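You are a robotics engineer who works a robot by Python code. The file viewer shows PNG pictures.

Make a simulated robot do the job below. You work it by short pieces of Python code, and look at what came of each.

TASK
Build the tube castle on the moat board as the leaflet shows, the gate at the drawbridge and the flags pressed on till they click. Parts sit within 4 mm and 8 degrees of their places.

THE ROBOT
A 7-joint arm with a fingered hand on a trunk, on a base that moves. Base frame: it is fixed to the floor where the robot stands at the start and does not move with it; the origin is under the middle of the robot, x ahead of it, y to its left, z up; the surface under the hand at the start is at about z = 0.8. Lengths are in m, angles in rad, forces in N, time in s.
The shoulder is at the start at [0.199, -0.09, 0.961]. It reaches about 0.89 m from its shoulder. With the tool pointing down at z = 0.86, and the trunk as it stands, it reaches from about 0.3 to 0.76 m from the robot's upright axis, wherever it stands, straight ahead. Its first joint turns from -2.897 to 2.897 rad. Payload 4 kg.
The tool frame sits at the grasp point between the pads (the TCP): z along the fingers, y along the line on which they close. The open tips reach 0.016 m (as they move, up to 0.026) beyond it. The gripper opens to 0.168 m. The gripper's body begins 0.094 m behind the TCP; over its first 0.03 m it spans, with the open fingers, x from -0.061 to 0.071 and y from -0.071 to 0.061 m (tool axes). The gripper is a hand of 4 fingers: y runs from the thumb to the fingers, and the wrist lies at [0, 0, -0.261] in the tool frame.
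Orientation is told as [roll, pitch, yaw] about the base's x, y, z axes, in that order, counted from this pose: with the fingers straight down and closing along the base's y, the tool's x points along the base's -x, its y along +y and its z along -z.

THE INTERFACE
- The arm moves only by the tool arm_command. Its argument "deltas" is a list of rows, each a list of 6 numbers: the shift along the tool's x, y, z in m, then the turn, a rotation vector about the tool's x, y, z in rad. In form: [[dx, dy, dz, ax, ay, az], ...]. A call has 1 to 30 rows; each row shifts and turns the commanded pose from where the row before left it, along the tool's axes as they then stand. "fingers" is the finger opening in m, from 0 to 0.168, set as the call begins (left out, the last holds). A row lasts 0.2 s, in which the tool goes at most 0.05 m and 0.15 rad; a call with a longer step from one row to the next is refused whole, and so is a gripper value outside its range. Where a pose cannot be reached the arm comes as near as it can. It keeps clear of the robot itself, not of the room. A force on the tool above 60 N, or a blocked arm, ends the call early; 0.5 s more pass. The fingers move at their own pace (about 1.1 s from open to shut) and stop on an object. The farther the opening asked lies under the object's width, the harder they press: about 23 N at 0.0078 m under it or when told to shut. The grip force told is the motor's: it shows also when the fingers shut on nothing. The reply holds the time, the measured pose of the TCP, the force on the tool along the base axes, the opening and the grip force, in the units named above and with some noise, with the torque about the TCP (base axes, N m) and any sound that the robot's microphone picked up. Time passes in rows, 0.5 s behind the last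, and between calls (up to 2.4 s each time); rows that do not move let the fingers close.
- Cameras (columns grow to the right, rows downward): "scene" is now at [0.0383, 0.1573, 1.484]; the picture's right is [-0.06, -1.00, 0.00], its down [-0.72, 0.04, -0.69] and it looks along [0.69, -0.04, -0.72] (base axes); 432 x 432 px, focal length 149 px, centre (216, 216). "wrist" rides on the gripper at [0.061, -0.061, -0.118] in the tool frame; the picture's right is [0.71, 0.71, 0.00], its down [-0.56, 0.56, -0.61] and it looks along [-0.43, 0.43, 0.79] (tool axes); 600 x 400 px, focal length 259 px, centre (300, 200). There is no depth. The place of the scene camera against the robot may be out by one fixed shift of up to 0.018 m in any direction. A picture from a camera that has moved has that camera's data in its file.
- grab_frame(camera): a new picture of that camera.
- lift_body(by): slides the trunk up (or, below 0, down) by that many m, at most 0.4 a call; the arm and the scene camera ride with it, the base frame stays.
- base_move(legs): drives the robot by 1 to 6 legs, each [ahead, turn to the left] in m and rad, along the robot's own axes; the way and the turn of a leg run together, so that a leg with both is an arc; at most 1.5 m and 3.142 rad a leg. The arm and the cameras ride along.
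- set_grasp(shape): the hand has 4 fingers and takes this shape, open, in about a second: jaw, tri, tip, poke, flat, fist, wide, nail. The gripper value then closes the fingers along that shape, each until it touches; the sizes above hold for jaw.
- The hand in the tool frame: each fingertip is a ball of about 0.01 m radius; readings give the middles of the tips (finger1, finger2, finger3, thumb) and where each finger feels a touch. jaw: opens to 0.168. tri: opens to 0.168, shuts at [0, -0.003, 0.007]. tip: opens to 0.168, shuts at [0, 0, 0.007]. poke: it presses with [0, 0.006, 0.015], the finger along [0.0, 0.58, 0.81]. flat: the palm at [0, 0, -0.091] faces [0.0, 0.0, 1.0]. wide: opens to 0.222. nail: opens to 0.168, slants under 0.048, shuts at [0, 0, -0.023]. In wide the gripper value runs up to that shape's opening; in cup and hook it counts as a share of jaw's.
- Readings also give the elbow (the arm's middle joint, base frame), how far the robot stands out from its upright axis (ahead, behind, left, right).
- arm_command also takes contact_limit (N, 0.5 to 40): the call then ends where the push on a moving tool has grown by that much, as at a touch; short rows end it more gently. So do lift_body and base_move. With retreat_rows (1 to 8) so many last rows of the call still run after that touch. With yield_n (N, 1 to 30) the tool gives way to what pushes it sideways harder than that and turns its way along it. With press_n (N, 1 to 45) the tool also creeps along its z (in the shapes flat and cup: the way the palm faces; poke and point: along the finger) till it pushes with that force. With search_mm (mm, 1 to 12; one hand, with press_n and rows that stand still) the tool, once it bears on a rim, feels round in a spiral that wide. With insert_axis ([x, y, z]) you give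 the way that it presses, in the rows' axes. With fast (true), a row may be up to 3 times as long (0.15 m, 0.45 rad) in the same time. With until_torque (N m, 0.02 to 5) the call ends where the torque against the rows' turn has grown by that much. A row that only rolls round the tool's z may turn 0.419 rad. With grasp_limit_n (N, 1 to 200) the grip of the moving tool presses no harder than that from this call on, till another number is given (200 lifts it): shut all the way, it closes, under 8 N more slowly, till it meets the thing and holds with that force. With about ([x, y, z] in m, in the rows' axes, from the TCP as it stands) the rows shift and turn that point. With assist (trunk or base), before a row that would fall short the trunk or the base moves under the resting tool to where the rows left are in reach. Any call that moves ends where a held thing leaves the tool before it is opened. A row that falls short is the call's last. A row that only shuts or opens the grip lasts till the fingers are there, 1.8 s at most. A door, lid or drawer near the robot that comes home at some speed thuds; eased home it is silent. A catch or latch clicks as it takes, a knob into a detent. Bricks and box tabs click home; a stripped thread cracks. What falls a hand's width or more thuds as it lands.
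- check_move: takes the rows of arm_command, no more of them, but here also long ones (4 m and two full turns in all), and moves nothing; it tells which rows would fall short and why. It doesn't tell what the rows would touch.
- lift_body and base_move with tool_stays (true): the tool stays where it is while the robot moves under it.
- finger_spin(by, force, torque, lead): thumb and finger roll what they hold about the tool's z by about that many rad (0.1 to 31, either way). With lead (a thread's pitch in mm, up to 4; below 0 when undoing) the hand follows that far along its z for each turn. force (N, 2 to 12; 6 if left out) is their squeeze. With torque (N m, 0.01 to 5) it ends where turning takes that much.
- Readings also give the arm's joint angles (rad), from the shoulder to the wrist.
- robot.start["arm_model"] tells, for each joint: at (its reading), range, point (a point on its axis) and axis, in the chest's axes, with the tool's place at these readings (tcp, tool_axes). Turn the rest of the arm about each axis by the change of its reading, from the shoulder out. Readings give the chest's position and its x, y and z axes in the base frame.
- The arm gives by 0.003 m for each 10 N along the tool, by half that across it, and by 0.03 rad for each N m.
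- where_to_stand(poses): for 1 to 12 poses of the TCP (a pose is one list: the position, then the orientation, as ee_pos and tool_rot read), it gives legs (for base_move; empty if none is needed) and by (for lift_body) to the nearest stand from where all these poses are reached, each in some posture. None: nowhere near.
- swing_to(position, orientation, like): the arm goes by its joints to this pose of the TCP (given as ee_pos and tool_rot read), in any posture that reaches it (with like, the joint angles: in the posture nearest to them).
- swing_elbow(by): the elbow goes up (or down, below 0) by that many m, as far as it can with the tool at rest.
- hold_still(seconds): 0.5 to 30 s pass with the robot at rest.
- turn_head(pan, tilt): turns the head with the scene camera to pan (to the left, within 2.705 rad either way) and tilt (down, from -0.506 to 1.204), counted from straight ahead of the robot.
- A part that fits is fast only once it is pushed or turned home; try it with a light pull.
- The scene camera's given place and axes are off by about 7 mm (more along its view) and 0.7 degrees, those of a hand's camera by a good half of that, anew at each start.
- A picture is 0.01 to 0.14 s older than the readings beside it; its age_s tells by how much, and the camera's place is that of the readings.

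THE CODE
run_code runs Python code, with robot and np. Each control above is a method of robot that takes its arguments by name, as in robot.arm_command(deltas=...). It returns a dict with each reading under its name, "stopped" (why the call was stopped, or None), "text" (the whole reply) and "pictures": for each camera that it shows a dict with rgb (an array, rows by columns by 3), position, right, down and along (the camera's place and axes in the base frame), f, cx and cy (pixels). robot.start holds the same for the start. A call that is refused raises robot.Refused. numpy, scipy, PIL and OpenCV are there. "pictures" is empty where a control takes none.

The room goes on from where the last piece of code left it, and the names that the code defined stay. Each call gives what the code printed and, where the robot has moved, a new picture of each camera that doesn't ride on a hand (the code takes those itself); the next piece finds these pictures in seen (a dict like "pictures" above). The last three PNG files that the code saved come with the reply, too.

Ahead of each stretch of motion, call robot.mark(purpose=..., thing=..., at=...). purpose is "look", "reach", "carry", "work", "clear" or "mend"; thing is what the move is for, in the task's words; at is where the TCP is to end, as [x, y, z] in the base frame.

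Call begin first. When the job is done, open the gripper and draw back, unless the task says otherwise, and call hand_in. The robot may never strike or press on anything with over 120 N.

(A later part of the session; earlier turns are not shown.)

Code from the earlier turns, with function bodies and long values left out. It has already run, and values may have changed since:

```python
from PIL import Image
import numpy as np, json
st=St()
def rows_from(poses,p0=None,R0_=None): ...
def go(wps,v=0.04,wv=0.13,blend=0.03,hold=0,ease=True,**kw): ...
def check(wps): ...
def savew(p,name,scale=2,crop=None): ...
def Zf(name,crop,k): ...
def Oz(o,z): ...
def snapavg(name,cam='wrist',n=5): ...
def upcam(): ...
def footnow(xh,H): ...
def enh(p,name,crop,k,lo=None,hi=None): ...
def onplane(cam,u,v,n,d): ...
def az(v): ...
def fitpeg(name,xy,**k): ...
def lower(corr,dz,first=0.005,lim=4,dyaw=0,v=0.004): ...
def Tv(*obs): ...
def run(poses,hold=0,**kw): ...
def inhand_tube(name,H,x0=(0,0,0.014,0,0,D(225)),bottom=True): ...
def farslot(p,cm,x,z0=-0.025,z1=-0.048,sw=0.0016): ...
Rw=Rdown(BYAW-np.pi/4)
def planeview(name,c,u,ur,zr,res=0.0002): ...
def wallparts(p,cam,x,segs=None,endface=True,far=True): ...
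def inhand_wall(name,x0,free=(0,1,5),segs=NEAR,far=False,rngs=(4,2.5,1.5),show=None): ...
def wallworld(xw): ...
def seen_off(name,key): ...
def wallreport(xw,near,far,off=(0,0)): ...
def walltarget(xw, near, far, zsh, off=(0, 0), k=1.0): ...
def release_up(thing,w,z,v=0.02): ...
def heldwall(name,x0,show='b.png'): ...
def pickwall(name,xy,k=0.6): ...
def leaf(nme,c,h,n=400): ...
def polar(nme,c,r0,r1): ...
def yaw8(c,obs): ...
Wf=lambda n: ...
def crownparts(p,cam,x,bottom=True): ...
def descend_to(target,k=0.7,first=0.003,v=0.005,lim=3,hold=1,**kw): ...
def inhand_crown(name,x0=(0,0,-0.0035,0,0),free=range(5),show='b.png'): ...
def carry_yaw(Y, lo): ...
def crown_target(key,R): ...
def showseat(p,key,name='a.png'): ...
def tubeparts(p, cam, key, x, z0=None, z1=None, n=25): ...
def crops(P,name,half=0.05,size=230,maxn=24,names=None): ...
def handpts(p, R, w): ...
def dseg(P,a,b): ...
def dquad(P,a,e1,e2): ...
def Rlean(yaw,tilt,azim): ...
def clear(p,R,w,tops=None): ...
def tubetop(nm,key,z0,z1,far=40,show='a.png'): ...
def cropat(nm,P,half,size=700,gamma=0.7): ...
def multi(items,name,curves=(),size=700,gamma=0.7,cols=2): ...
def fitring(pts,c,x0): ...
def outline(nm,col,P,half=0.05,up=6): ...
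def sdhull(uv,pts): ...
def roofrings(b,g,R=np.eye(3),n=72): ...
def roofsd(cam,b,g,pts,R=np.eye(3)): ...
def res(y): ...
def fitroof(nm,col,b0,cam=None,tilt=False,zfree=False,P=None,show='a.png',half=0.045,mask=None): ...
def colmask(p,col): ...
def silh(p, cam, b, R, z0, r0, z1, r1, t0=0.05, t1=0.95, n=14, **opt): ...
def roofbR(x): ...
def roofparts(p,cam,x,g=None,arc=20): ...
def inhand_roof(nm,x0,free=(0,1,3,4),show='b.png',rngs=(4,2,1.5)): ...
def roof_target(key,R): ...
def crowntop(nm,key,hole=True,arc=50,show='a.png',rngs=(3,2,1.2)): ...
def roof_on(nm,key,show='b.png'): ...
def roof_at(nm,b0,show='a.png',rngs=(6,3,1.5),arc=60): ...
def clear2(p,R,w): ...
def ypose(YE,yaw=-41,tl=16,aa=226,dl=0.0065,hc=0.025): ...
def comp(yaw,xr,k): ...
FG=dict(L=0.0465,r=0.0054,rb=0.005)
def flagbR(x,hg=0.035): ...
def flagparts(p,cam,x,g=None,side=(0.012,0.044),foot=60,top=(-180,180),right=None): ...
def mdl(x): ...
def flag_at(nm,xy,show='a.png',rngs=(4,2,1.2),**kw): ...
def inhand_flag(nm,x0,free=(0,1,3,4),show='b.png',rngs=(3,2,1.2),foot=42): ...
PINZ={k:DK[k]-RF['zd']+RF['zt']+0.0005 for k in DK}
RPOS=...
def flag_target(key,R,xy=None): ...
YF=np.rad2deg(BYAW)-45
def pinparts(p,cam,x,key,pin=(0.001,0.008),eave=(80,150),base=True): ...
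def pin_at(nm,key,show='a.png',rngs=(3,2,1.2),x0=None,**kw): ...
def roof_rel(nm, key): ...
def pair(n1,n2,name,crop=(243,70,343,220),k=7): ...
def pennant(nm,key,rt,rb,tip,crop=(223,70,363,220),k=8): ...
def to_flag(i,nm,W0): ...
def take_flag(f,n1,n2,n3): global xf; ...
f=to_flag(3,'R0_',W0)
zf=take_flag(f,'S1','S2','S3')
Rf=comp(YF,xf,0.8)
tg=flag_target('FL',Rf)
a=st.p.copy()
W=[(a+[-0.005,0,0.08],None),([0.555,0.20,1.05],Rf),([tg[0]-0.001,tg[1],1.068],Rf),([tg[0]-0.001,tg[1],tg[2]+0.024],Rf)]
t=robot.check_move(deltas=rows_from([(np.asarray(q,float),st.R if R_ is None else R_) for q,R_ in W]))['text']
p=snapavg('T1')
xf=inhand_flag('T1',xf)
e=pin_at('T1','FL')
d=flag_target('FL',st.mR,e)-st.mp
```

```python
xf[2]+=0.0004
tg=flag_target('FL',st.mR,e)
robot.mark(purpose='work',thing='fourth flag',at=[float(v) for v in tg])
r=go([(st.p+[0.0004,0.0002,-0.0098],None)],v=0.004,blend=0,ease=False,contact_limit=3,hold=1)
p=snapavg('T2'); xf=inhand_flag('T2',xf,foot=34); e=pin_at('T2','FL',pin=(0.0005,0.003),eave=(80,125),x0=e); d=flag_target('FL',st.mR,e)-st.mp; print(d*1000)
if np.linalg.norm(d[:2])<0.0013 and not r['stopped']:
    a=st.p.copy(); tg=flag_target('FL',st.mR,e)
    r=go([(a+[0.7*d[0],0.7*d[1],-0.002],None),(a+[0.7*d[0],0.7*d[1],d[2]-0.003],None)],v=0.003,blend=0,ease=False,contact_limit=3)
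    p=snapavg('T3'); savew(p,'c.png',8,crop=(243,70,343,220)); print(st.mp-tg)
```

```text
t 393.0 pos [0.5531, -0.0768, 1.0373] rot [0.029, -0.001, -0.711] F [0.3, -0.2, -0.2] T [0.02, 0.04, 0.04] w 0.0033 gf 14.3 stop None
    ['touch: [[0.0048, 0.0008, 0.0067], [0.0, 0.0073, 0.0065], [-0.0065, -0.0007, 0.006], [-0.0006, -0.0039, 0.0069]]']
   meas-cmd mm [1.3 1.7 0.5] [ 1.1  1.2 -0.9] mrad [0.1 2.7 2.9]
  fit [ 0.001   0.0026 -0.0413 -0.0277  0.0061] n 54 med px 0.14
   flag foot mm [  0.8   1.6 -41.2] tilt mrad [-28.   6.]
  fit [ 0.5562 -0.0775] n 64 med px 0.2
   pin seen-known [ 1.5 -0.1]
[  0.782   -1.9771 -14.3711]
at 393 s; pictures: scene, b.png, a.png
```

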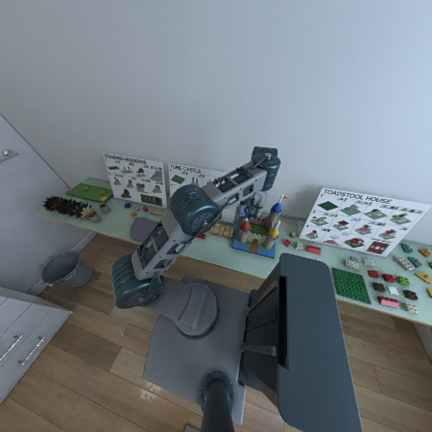

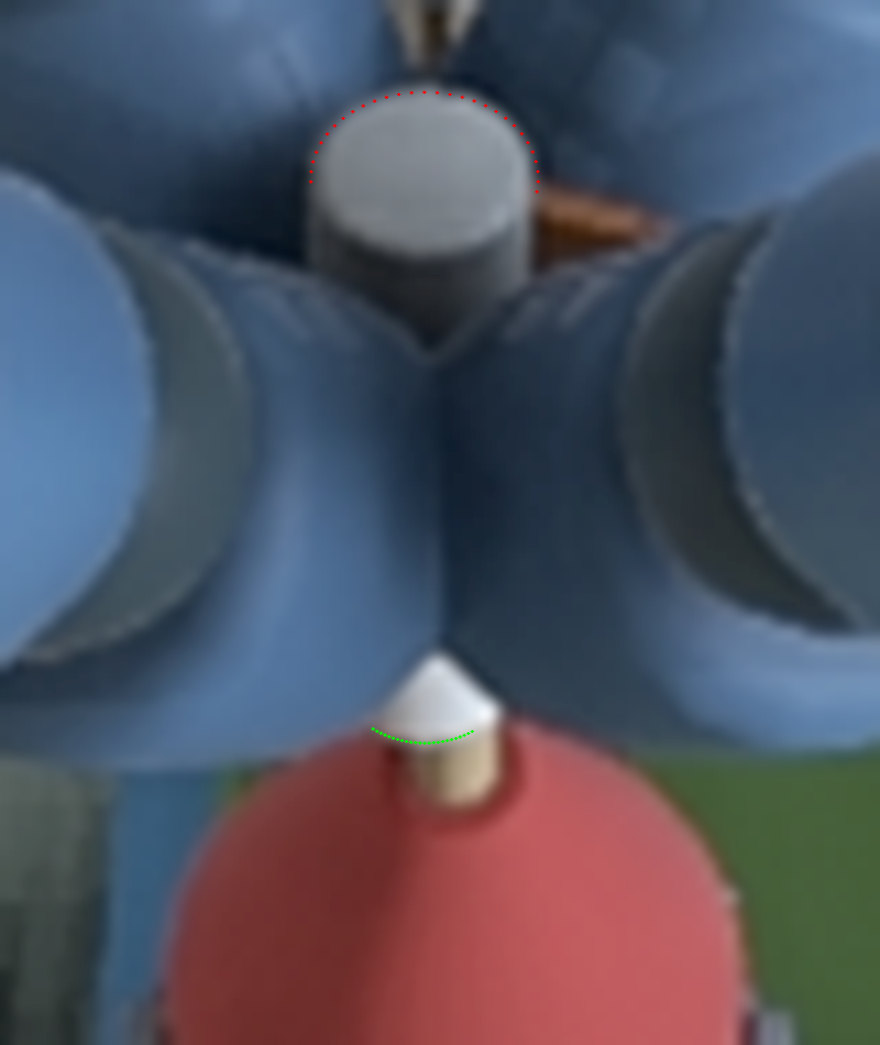

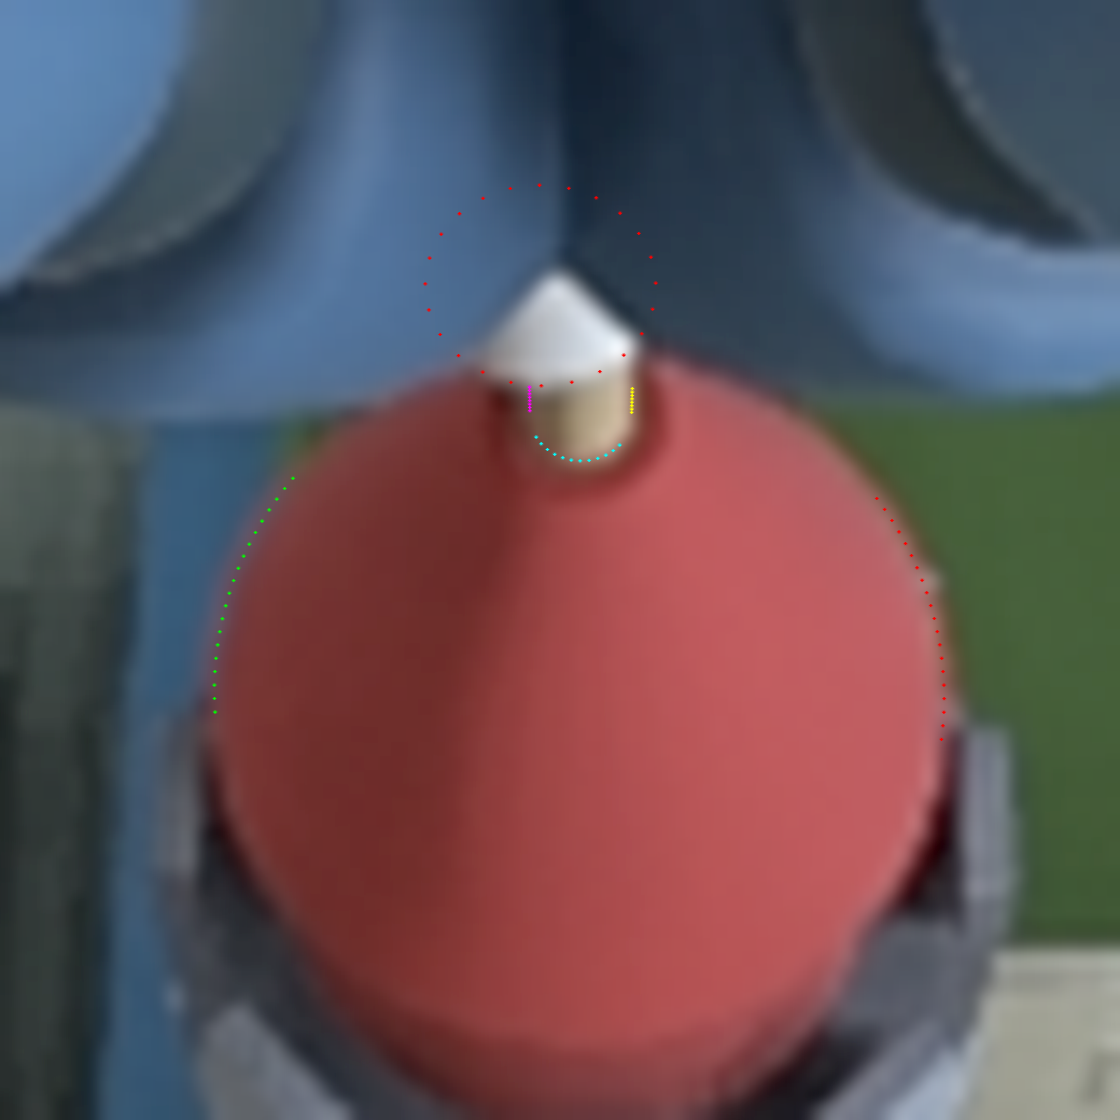

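```python
xf=np.array([0.0011,0.0027,-0.0413,-0.040,0.002]); print(flagbR(xf)[0]*1000)
d=flag_target('FL',st.mR,e)-st.mp; print(d*1000)
tg=flag_target('FL',st.mR,e)
r=go([(st.p+[0.0003,-0.0013,-0.0015],None)],v=0.003,blend=0,ease=False,contact_limit=3)
p=snapavg('T3'); e=pin_at('T3','FL',pin=(0.0005,0.002),eave=(80,125),x0=e); d=flag_target('FL',st.mR,e)-st.mp; print(d*1000)
if np.linalg.norm(d[:2])<0.0013 and not r['stopped']:
    a=st.p.copy(); tg=flag_target('FL',st.mR,e)
    r=go([(a+[0.6*d[0],0.6*d[1],-0.002],None),(a+[0.6*d[0],0.6*d[1],d[2]-0.003],None)],v=0.003,blend=0,ease=False,contact_limit=3)
    p=snapavg('T4'); savew(p,'b.png',8,crop=(243,70,343,220)); print(st.mp-tg)
```

```text
[  1.03     1.3004 -41.2719]
[  0.8217  -1.5668 -14.3271]
t 393.7 pos [0.5532, -0.0779, 1.0354] rot [0.029, -0.001, -0.711] F [-0.4, -0.2, 0.3] T [0.0, -0.01, -0.03] w 0.0034 gf 14.0 stop None
    ['touch: [[0.0049, 0.0013, 0.0056], [0.0002, 0.0067, 0.0076], [-0.0061, -0.0019, 0.006], [-0.0016, -0.0041, 0.0071]]']
   meas-cmd mm [1.1 1.9 0.1] [ 0.7  3.5 -0.3] mrad [1.2 3.  3.4]
  fit [ 0.5561 -0.0766] n 67 med px 0.15
   pin seen-known [1.4 0.8]
[  0.6515  -0.715  -12.9547]
t 395.6 pos [0.5527, -0.0793, 1.0218] rot [0.029, -0.001, -0.711] F [0.1, 0.2, 1.6] T [-0.01, 0.0, -0.01] w 0.0037 gf 14.2 stop stopped in row 6: the force on the tool changed by as much as was asked; the commanded pose now lies on the row's line, as far along as the tool got
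    ['touch: [[0.0043, 0.0013, 0.0058], [0.0003, 0.0074, 0.0061], [-0.0057, -0.0003, 0.0069], [-0.0005, -0.0037, 0.0062]]', 'heard: snap', "stopped in row 6: the force on the tool changed by as much as was asked; the commanded pose now lies on the row's line, as far along as the tool got"]
   meas-cmd mm [0.3 0.9 0.2] [ 0.5  2.4 -0.2] mrad [0.2 3.5 2.6]
[-0.0008 -0.0007 -0.0007]
at 396 s; pictures: scene, a.png, b.png
```

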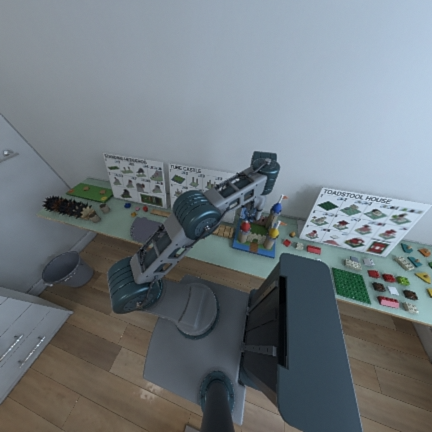

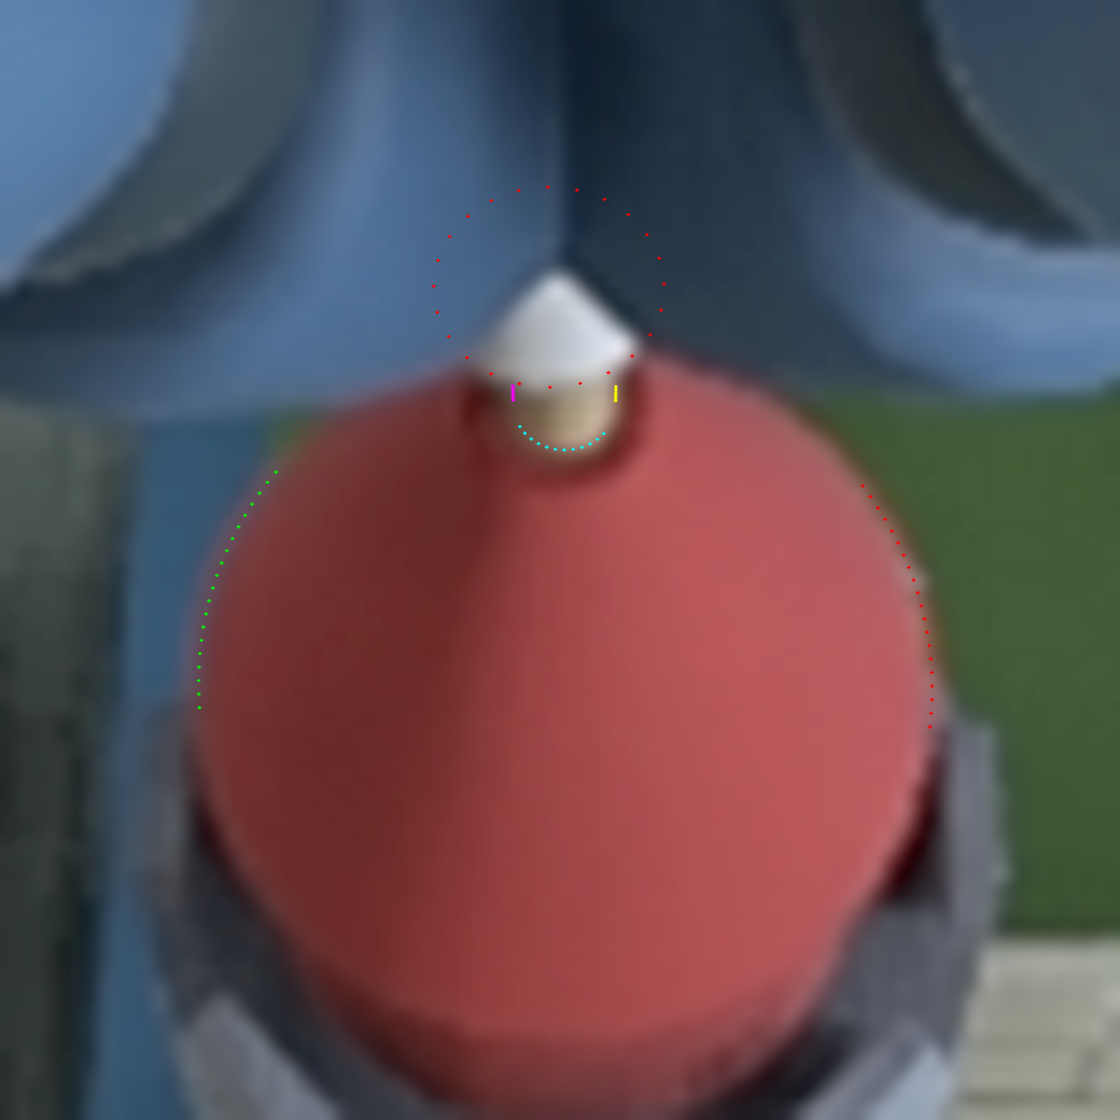

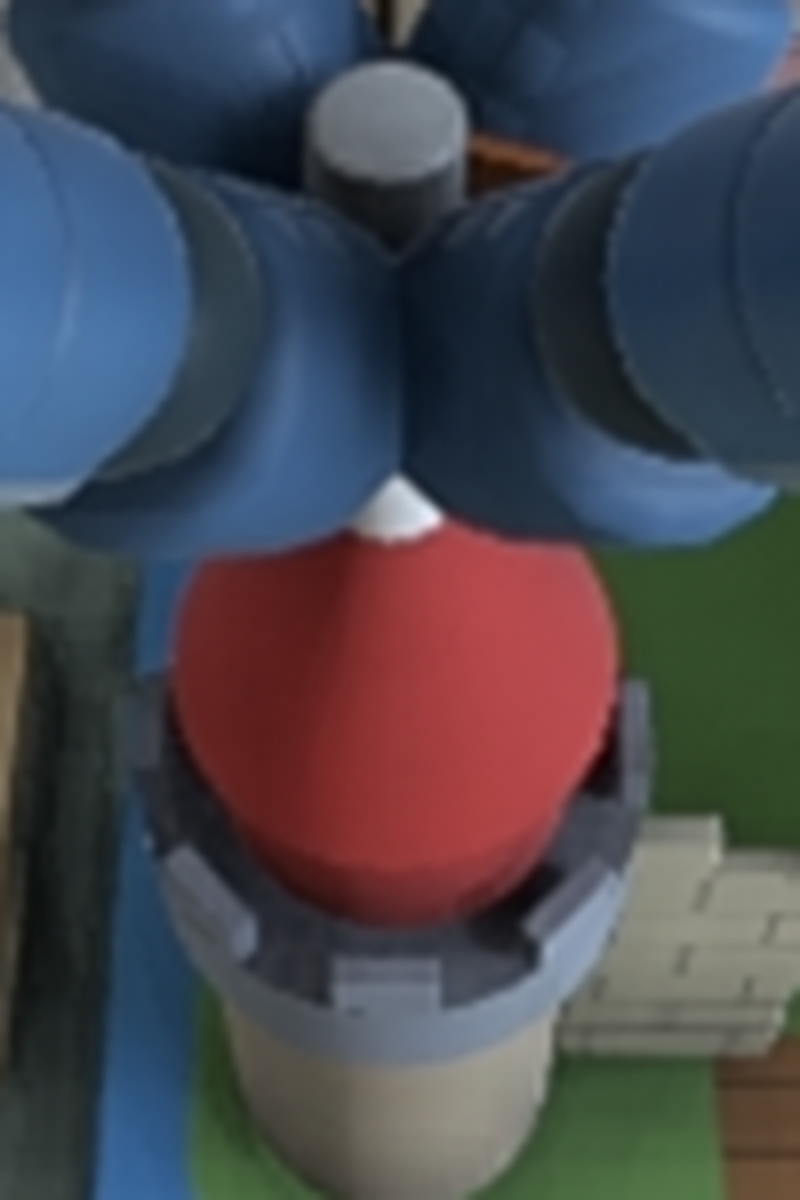

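```python
robot.mark(purpose='work',thing='fourth flag',at=[float(tg[0]),float(tg[1]),float(tg[2]+0.004)])
r=go([(st.p+[0.0,0.0003,0.0045],None)],v=0.003,blend=0,ease=False,contact_limit=3)
p=snapavg('T5'); pair('T4','T5','a.png'); print(st.mp-tg)
```

```text
t 396.5 pos [0.5527, -0.0796, 1.0274] rot [0.029, -0.001, -0.711] F [-0.5, 0.5, 0.6] T [0.0, 0.02, 0.01] w 0.0037 gf 14.5 stop None
    ['touch: [[0.0052, 0.0016, 0.006], [0.0001, 0.0059, 0.0071], [-0.0058, 0.0002, 0.0063], [-0.0018, -0.0043, 0.0073]]']
   meas-cmd mm [0.3 0.3 1.3] [0.1 3.1 1.2] mrad [-0.7  3.   3.1]
[-0.001  -0.0004  0.0051]
at 396 s; pictures: scene, a.png
```

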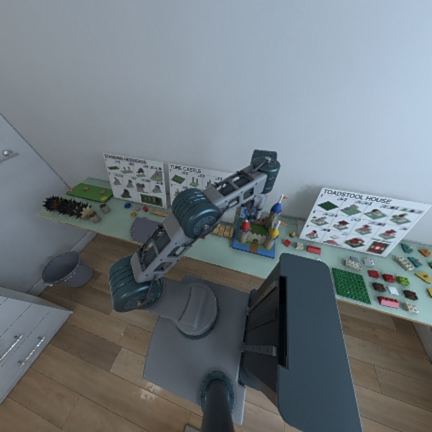

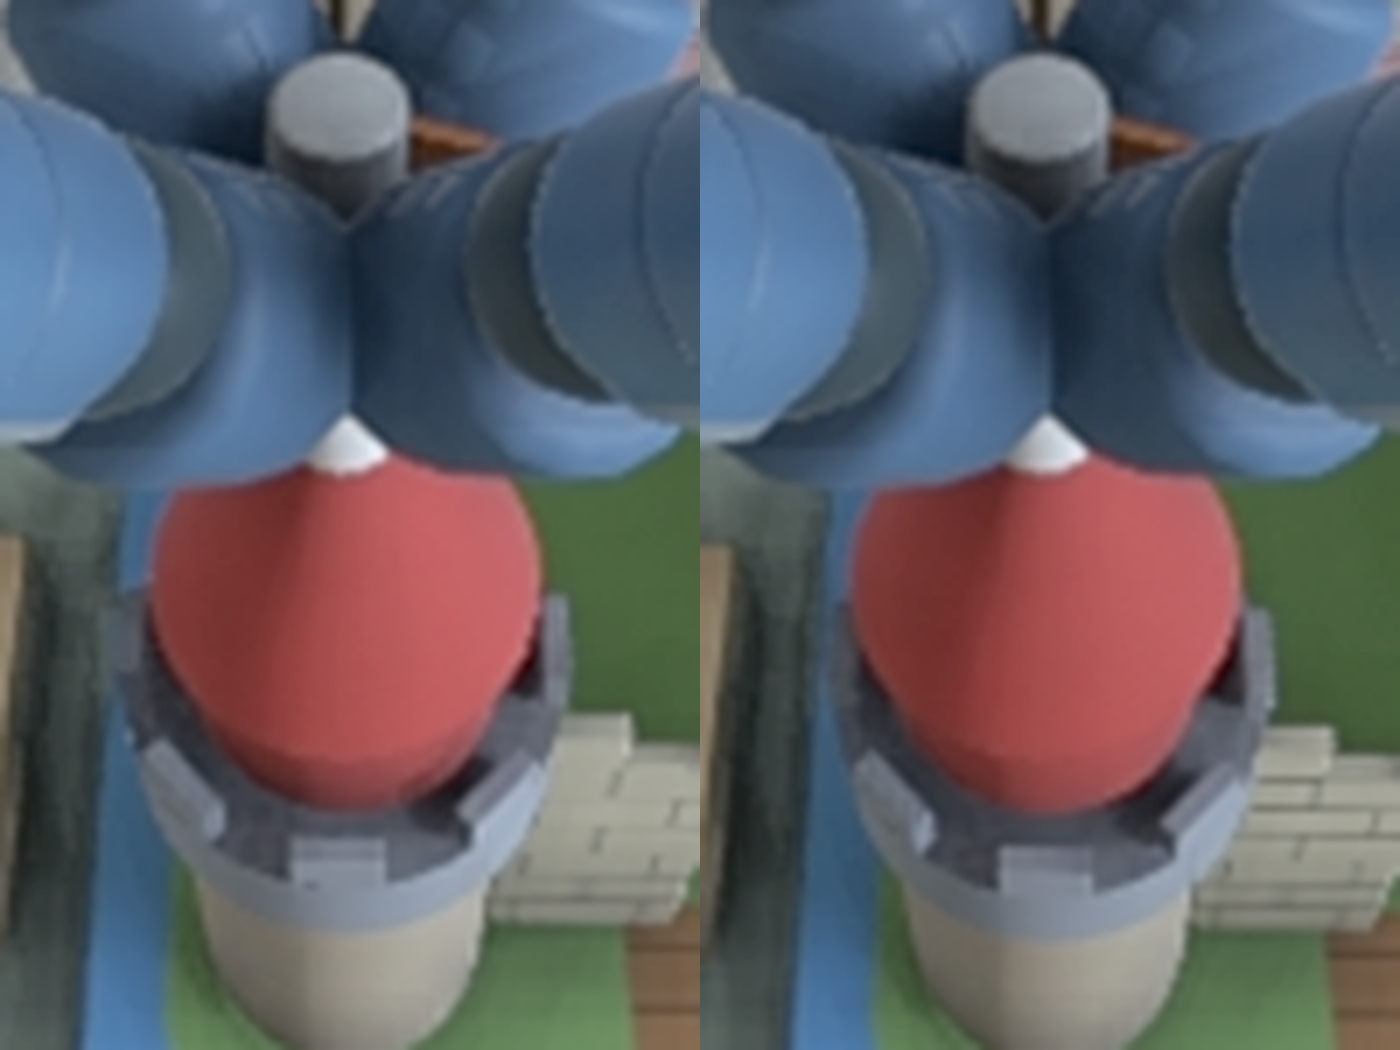

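```python
robot.mark(purpose='work',thing='fourth flag',at=[float(v) for v in tg])
r=go([(st.p+[0.0003,0.0,-0.007],None)],v=0.003,blend=0,ease=False,contact_limit=3)
p=snapavg('T6'); print(st.mp-tg)
pair('T4','T6','b.png')
if abs(st.mp[2]-tg[2])<0.0018:
    robot.mark(purpose='clear',thing='fourth flag',at=[float(tg[0]),float(tg[1]),1.07])
    r=run([],hold=2,fingers=0.034)
    p=snapavg('T7'); savew(p,'a.png',8,crop=(223,70,363,220))
```

```text
t 397.8 pos [0.5522, -0.079, 1.0227] rot [0.029, -0.001, -0.711] F [1.4, -0.4, 1.0] T [0.03, -0.04, 0.0] w 0.0034 gf 14.1 stop stopped in row 3: the force on the tool changed by as much as was asked; the commanded pose now lies on the row's line, as far along as the tool got
    ['touch: [[0.0051, 0.0011, 0.0056], [0.0003, 0.0072, 0.0071], [-0.006, 0.0003, 0.0063], [-0.0012, -0.0045, 0.0069]]', "stopped in row 3: the force on the tool changed by as much as was asked; the commanded pose now lies on the row's line, as far along as the tool got"]
   meas-cmd mm [-0.4  0.9  0.1] [ 1.7  2.4 -0.1] mrad [0.8 2.7 2.8]
[-0.0004 -0.0004  0.0003]
t 399.1 pos [0.5521, -0.0791, 1.0225] rot [0.029, -0.001, -0.711] F [-1.1, -0.5, -0.3] T [0.0, -0.01, 0.01] w 0.0345 gf 0.1 stop None
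    ['mean force: [-0.19, -0.06, 0.42]']
   meas-cmd mm [-0.5  0.8 -0.1] [ 1.6  2.3 -0.3] mrad [0.9 2.8 2.7]
at 399 s; pictures: scene, b.png, a.png
```

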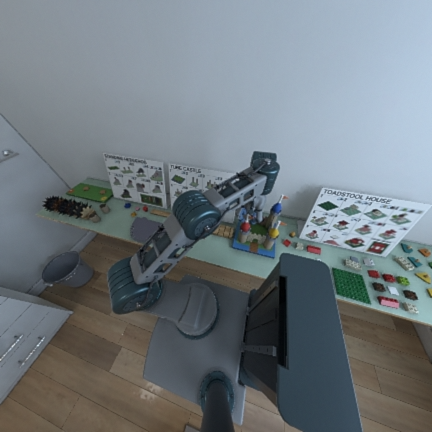

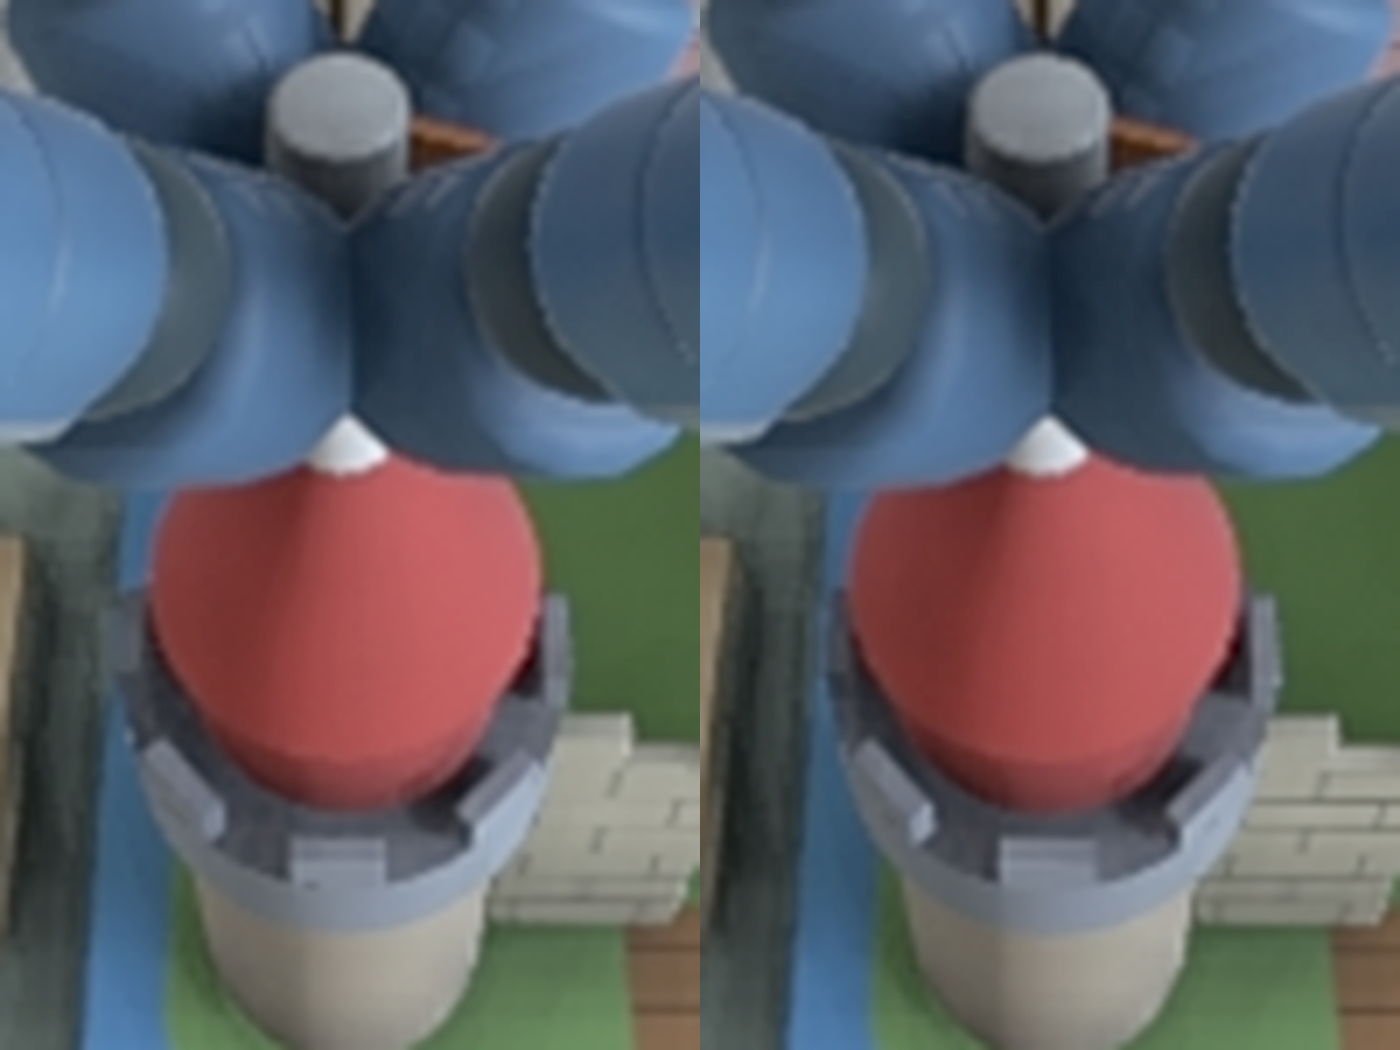

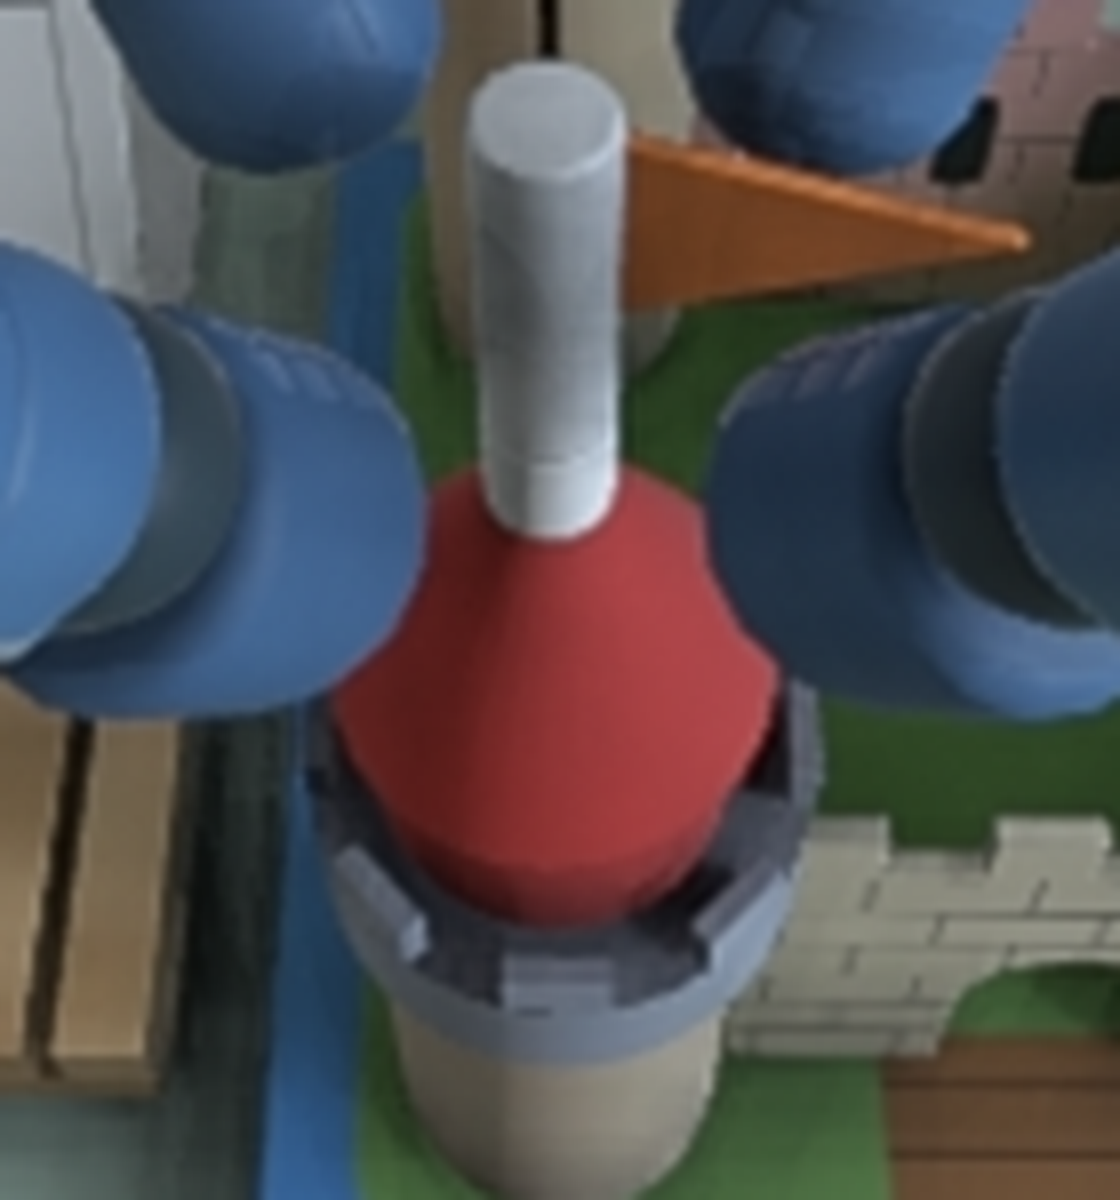

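```python
pennant('T7','FL',(630,135),(624,311),(1030,239))
a=st.p.copy()
check([([a[0],a[1],1.075],None),([0.51,-0.10,1.11],Rw),([0.46,-0.125,1.12],Rw)])
print(r['text'])
```

```text
pennant az - wanted -2.5513841038338256 len 0.02862261061659124
every row is in reach
fingertips at the last pose, as now bent (base frame): [[0.44, -0.106, 1.113], [0.478, -0.103, 1.114], [0.481, -0.141, 1.113], [0.442, -0.144, 1.113]]
t: 399.1
ee_pos: [0.5521, -0.0791, 1.0225]
tool_rot: [0.029, -0.001, -0.711]
wrist_force: [-1.1, -0.5, -0.3]
mean force: [-0.19, -0.06, 0.42]
ft_torque: [0.0, -0.01, 0.01]
gripper_width: 0.0345
gripper_force: 0.1
shape: jaw
fingertips: [[0.0272, 0.0003, 0.0074], [0.0003, 0.0268, 0.0065], [-0.027, -0.0005, 0.0073], [0.0001, -0.0272, 0.0077]]
joint angles: [-0.049, 2.34, 0.805, 0.789, -0.819, 1.532, -0.7]
elbow: [0.3048, 0.0332, 1.2557]
joints allow a turn about the tool's z of: [4.363, -2.793]
trunk travel left (down, up): [-0.581, 0.009]
robot x, y, heading: [0.1604, -0.058, 1.629]
stands out: [0.319, 0.263, 0.267, 0.453]
chest position: [0.1594, -0.0607, 1.0972]
chest axes: [[-0.0626, 0.998, 0.0], [-0.998, -0.0626, 0.0], [0.0, 0.0, 1.0]]
head pan, tilt: [-1.299, 0.85]
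at 399 s; pictures: scene
```

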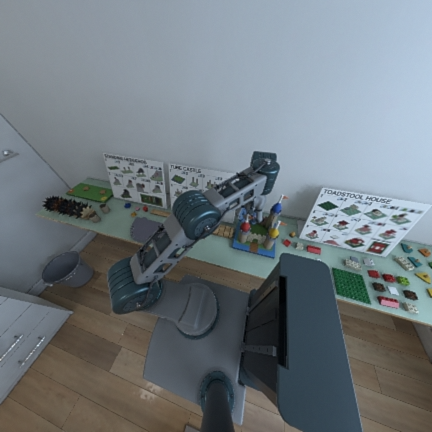

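```python
robot.mark(purpose='clear',thing='tube castle',at=[0.46,-0.125,1.12])
r=go([([a[0],a[1],1.075],None)],v=0.025,blend=0)
r=go([([0.51,-0.10,1.11],Rw),([0.46,-0.125,1.12],Rw)],v=0.03,blend=0.02,hold=3,fingers=0.15,grasp_limit_n=200)
p=snapavg('U1'); savew(p,'a.png',2.5); savew(p,'b.png',6,crop=(200,130,380,330))
```

```text
t 400.4 pos [0.5523, -0.0781, 1.0745] rot [0.029, -0.005, -0.712] F [0.5, 0.1, 0.6] T [0.01, 0.0, -0.02] w 0.0345 gf 0.0 stop None
   meas-cmd mm [-0.3  1.8 -0.5] [ 0.7  1.7 -0.6] mrad [-2.4 -0.   3.3]
t 402.1 pos [0.4611, -0.1238, 1.1201] rot [-0.004, 0.0, -0.711] F [-0.8, 0.5, 0.1] T [-0.01, 0.02, -0.02] w 0.1492 gf 0.1 stop None
    ['mean force: [-0.03, -0.09, 0.31]']
   meas-cmd mm [1.1 1.2 0.1] [ 1.   3.1 -0. ] mrad [-2.6  1.2  2.7]
at 402 s; pictures: scene, a.png, b.png
```

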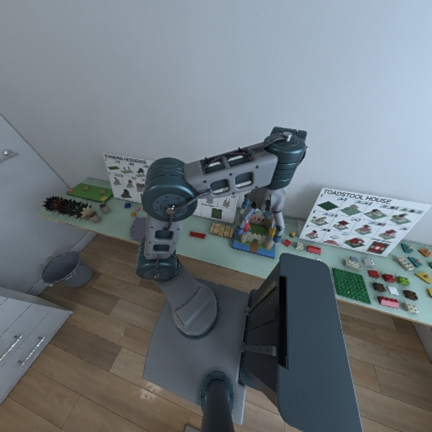

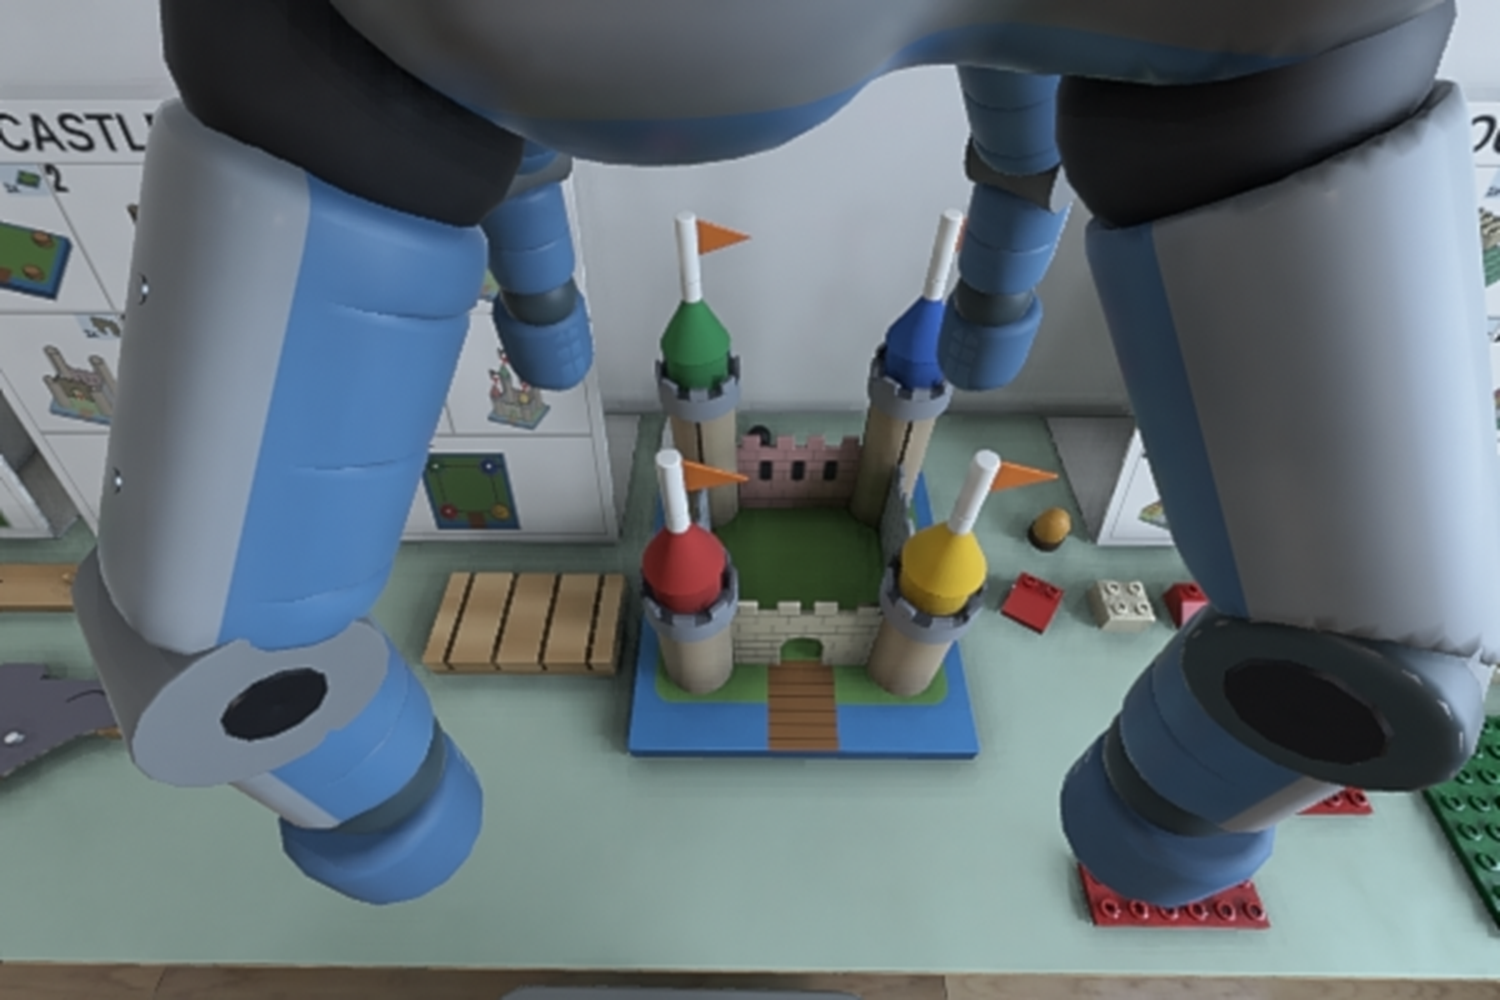

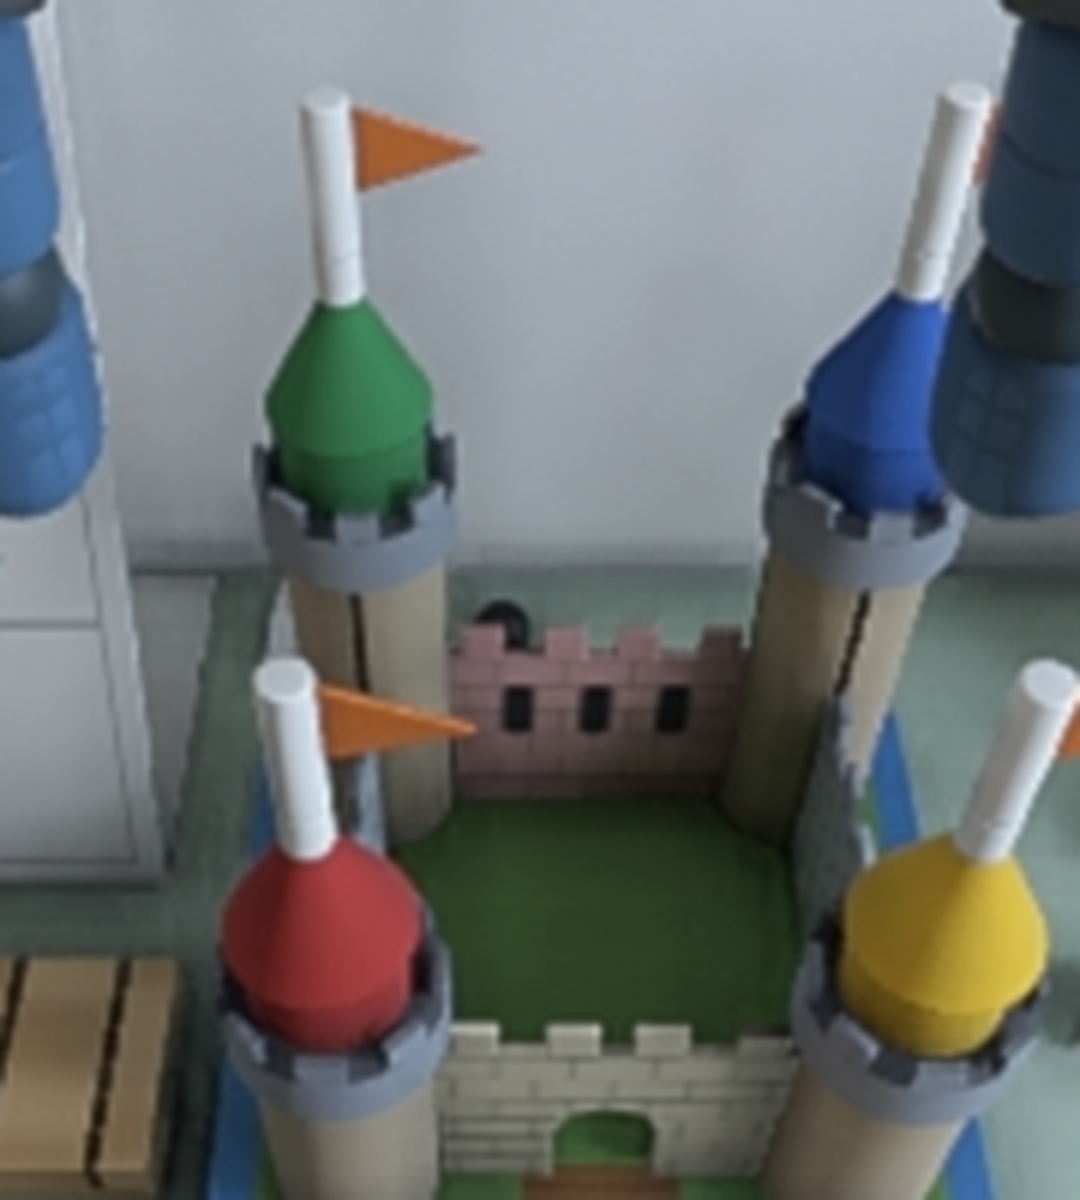

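```python
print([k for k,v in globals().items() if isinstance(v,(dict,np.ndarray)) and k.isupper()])
Z=Zf('U1',(200,130,380,330),6)
tops={'BL':(325,100),'BR':(964,97),'FL':(284,678),'FR':(1048,681)}
feet={'BL':(343,306),'BR':(918,302),'FL':(311,859),'FR':(983,863)}
T={}
for k,(u,v) in tops.items():
    q=Oz(Z(u,v),PINZ[k]+FG['L']); T[k]=q
    print(k,'top',q.round(4),'minus roof axis mm',((q[:2]-RPOS[k])*1000).round(1))
for a_,b_ in[('BL','BR'),('FL','FR'),('FL','BL'),('FR','BR')]:
    v=T[b_][:2]-T[a_][:2]; print(a_,b_,round(np.linalg.norm(v)*1000,1),round(np.rad2deg(np.arctan2(v[1],v[0])),1))
for k in globals().copy():
    v=globals()[k]
    if isinstance(v,dict) and set(v.keys())>={'BL','BR','FL','FR'}: print(k,{a:np.round(b,4).tolist() if not isinstance(b,(dict,str,tuple,list)) else b for a,b in v.items()})
s0=robot.start['pictures']['scene']['rgb']; s1=snapavg('U2','scene')['rgb']
im=Image.new('RGB',(1728,1200))
im.paste(Image.fromarray(s0).crop((0,130,432,280)).resize((1728,600),Image.LANCZOS),(0,0))
im.paste(Image.fromarray(np.asarray(s1).astype(np.uint8)).crop((0,150,432,300)).resize((1728,600),Image.LANCZOS),(0,600)); im.save('a.png')
```

```text
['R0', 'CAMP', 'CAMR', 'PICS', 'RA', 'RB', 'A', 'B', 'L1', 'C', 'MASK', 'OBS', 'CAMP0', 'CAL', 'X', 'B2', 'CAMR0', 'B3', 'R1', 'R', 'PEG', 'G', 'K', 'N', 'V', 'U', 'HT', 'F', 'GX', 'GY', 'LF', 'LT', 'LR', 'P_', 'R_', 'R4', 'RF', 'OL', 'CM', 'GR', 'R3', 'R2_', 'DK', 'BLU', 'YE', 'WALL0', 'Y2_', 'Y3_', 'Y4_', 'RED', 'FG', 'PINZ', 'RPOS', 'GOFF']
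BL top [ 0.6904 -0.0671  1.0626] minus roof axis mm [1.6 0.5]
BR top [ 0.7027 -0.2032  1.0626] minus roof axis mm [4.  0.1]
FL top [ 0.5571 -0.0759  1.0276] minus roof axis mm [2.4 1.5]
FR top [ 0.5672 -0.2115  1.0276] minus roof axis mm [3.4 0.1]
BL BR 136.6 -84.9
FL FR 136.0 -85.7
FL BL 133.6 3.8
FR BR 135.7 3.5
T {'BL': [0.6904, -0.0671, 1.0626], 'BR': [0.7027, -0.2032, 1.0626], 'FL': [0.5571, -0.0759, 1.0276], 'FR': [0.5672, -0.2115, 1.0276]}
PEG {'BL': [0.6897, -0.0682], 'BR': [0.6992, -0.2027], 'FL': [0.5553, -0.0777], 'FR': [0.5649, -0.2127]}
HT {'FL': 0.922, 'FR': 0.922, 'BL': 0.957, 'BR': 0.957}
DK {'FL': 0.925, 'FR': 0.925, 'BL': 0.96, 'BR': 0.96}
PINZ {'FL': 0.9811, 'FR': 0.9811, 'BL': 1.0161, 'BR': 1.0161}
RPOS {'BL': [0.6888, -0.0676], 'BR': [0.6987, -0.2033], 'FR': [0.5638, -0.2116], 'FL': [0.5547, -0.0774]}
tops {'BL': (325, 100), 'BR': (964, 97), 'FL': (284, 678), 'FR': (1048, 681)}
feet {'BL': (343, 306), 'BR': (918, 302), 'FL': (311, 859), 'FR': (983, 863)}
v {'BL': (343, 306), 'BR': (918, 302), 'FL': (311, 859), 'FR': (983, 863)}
at 402 s; pictures: a.png
```

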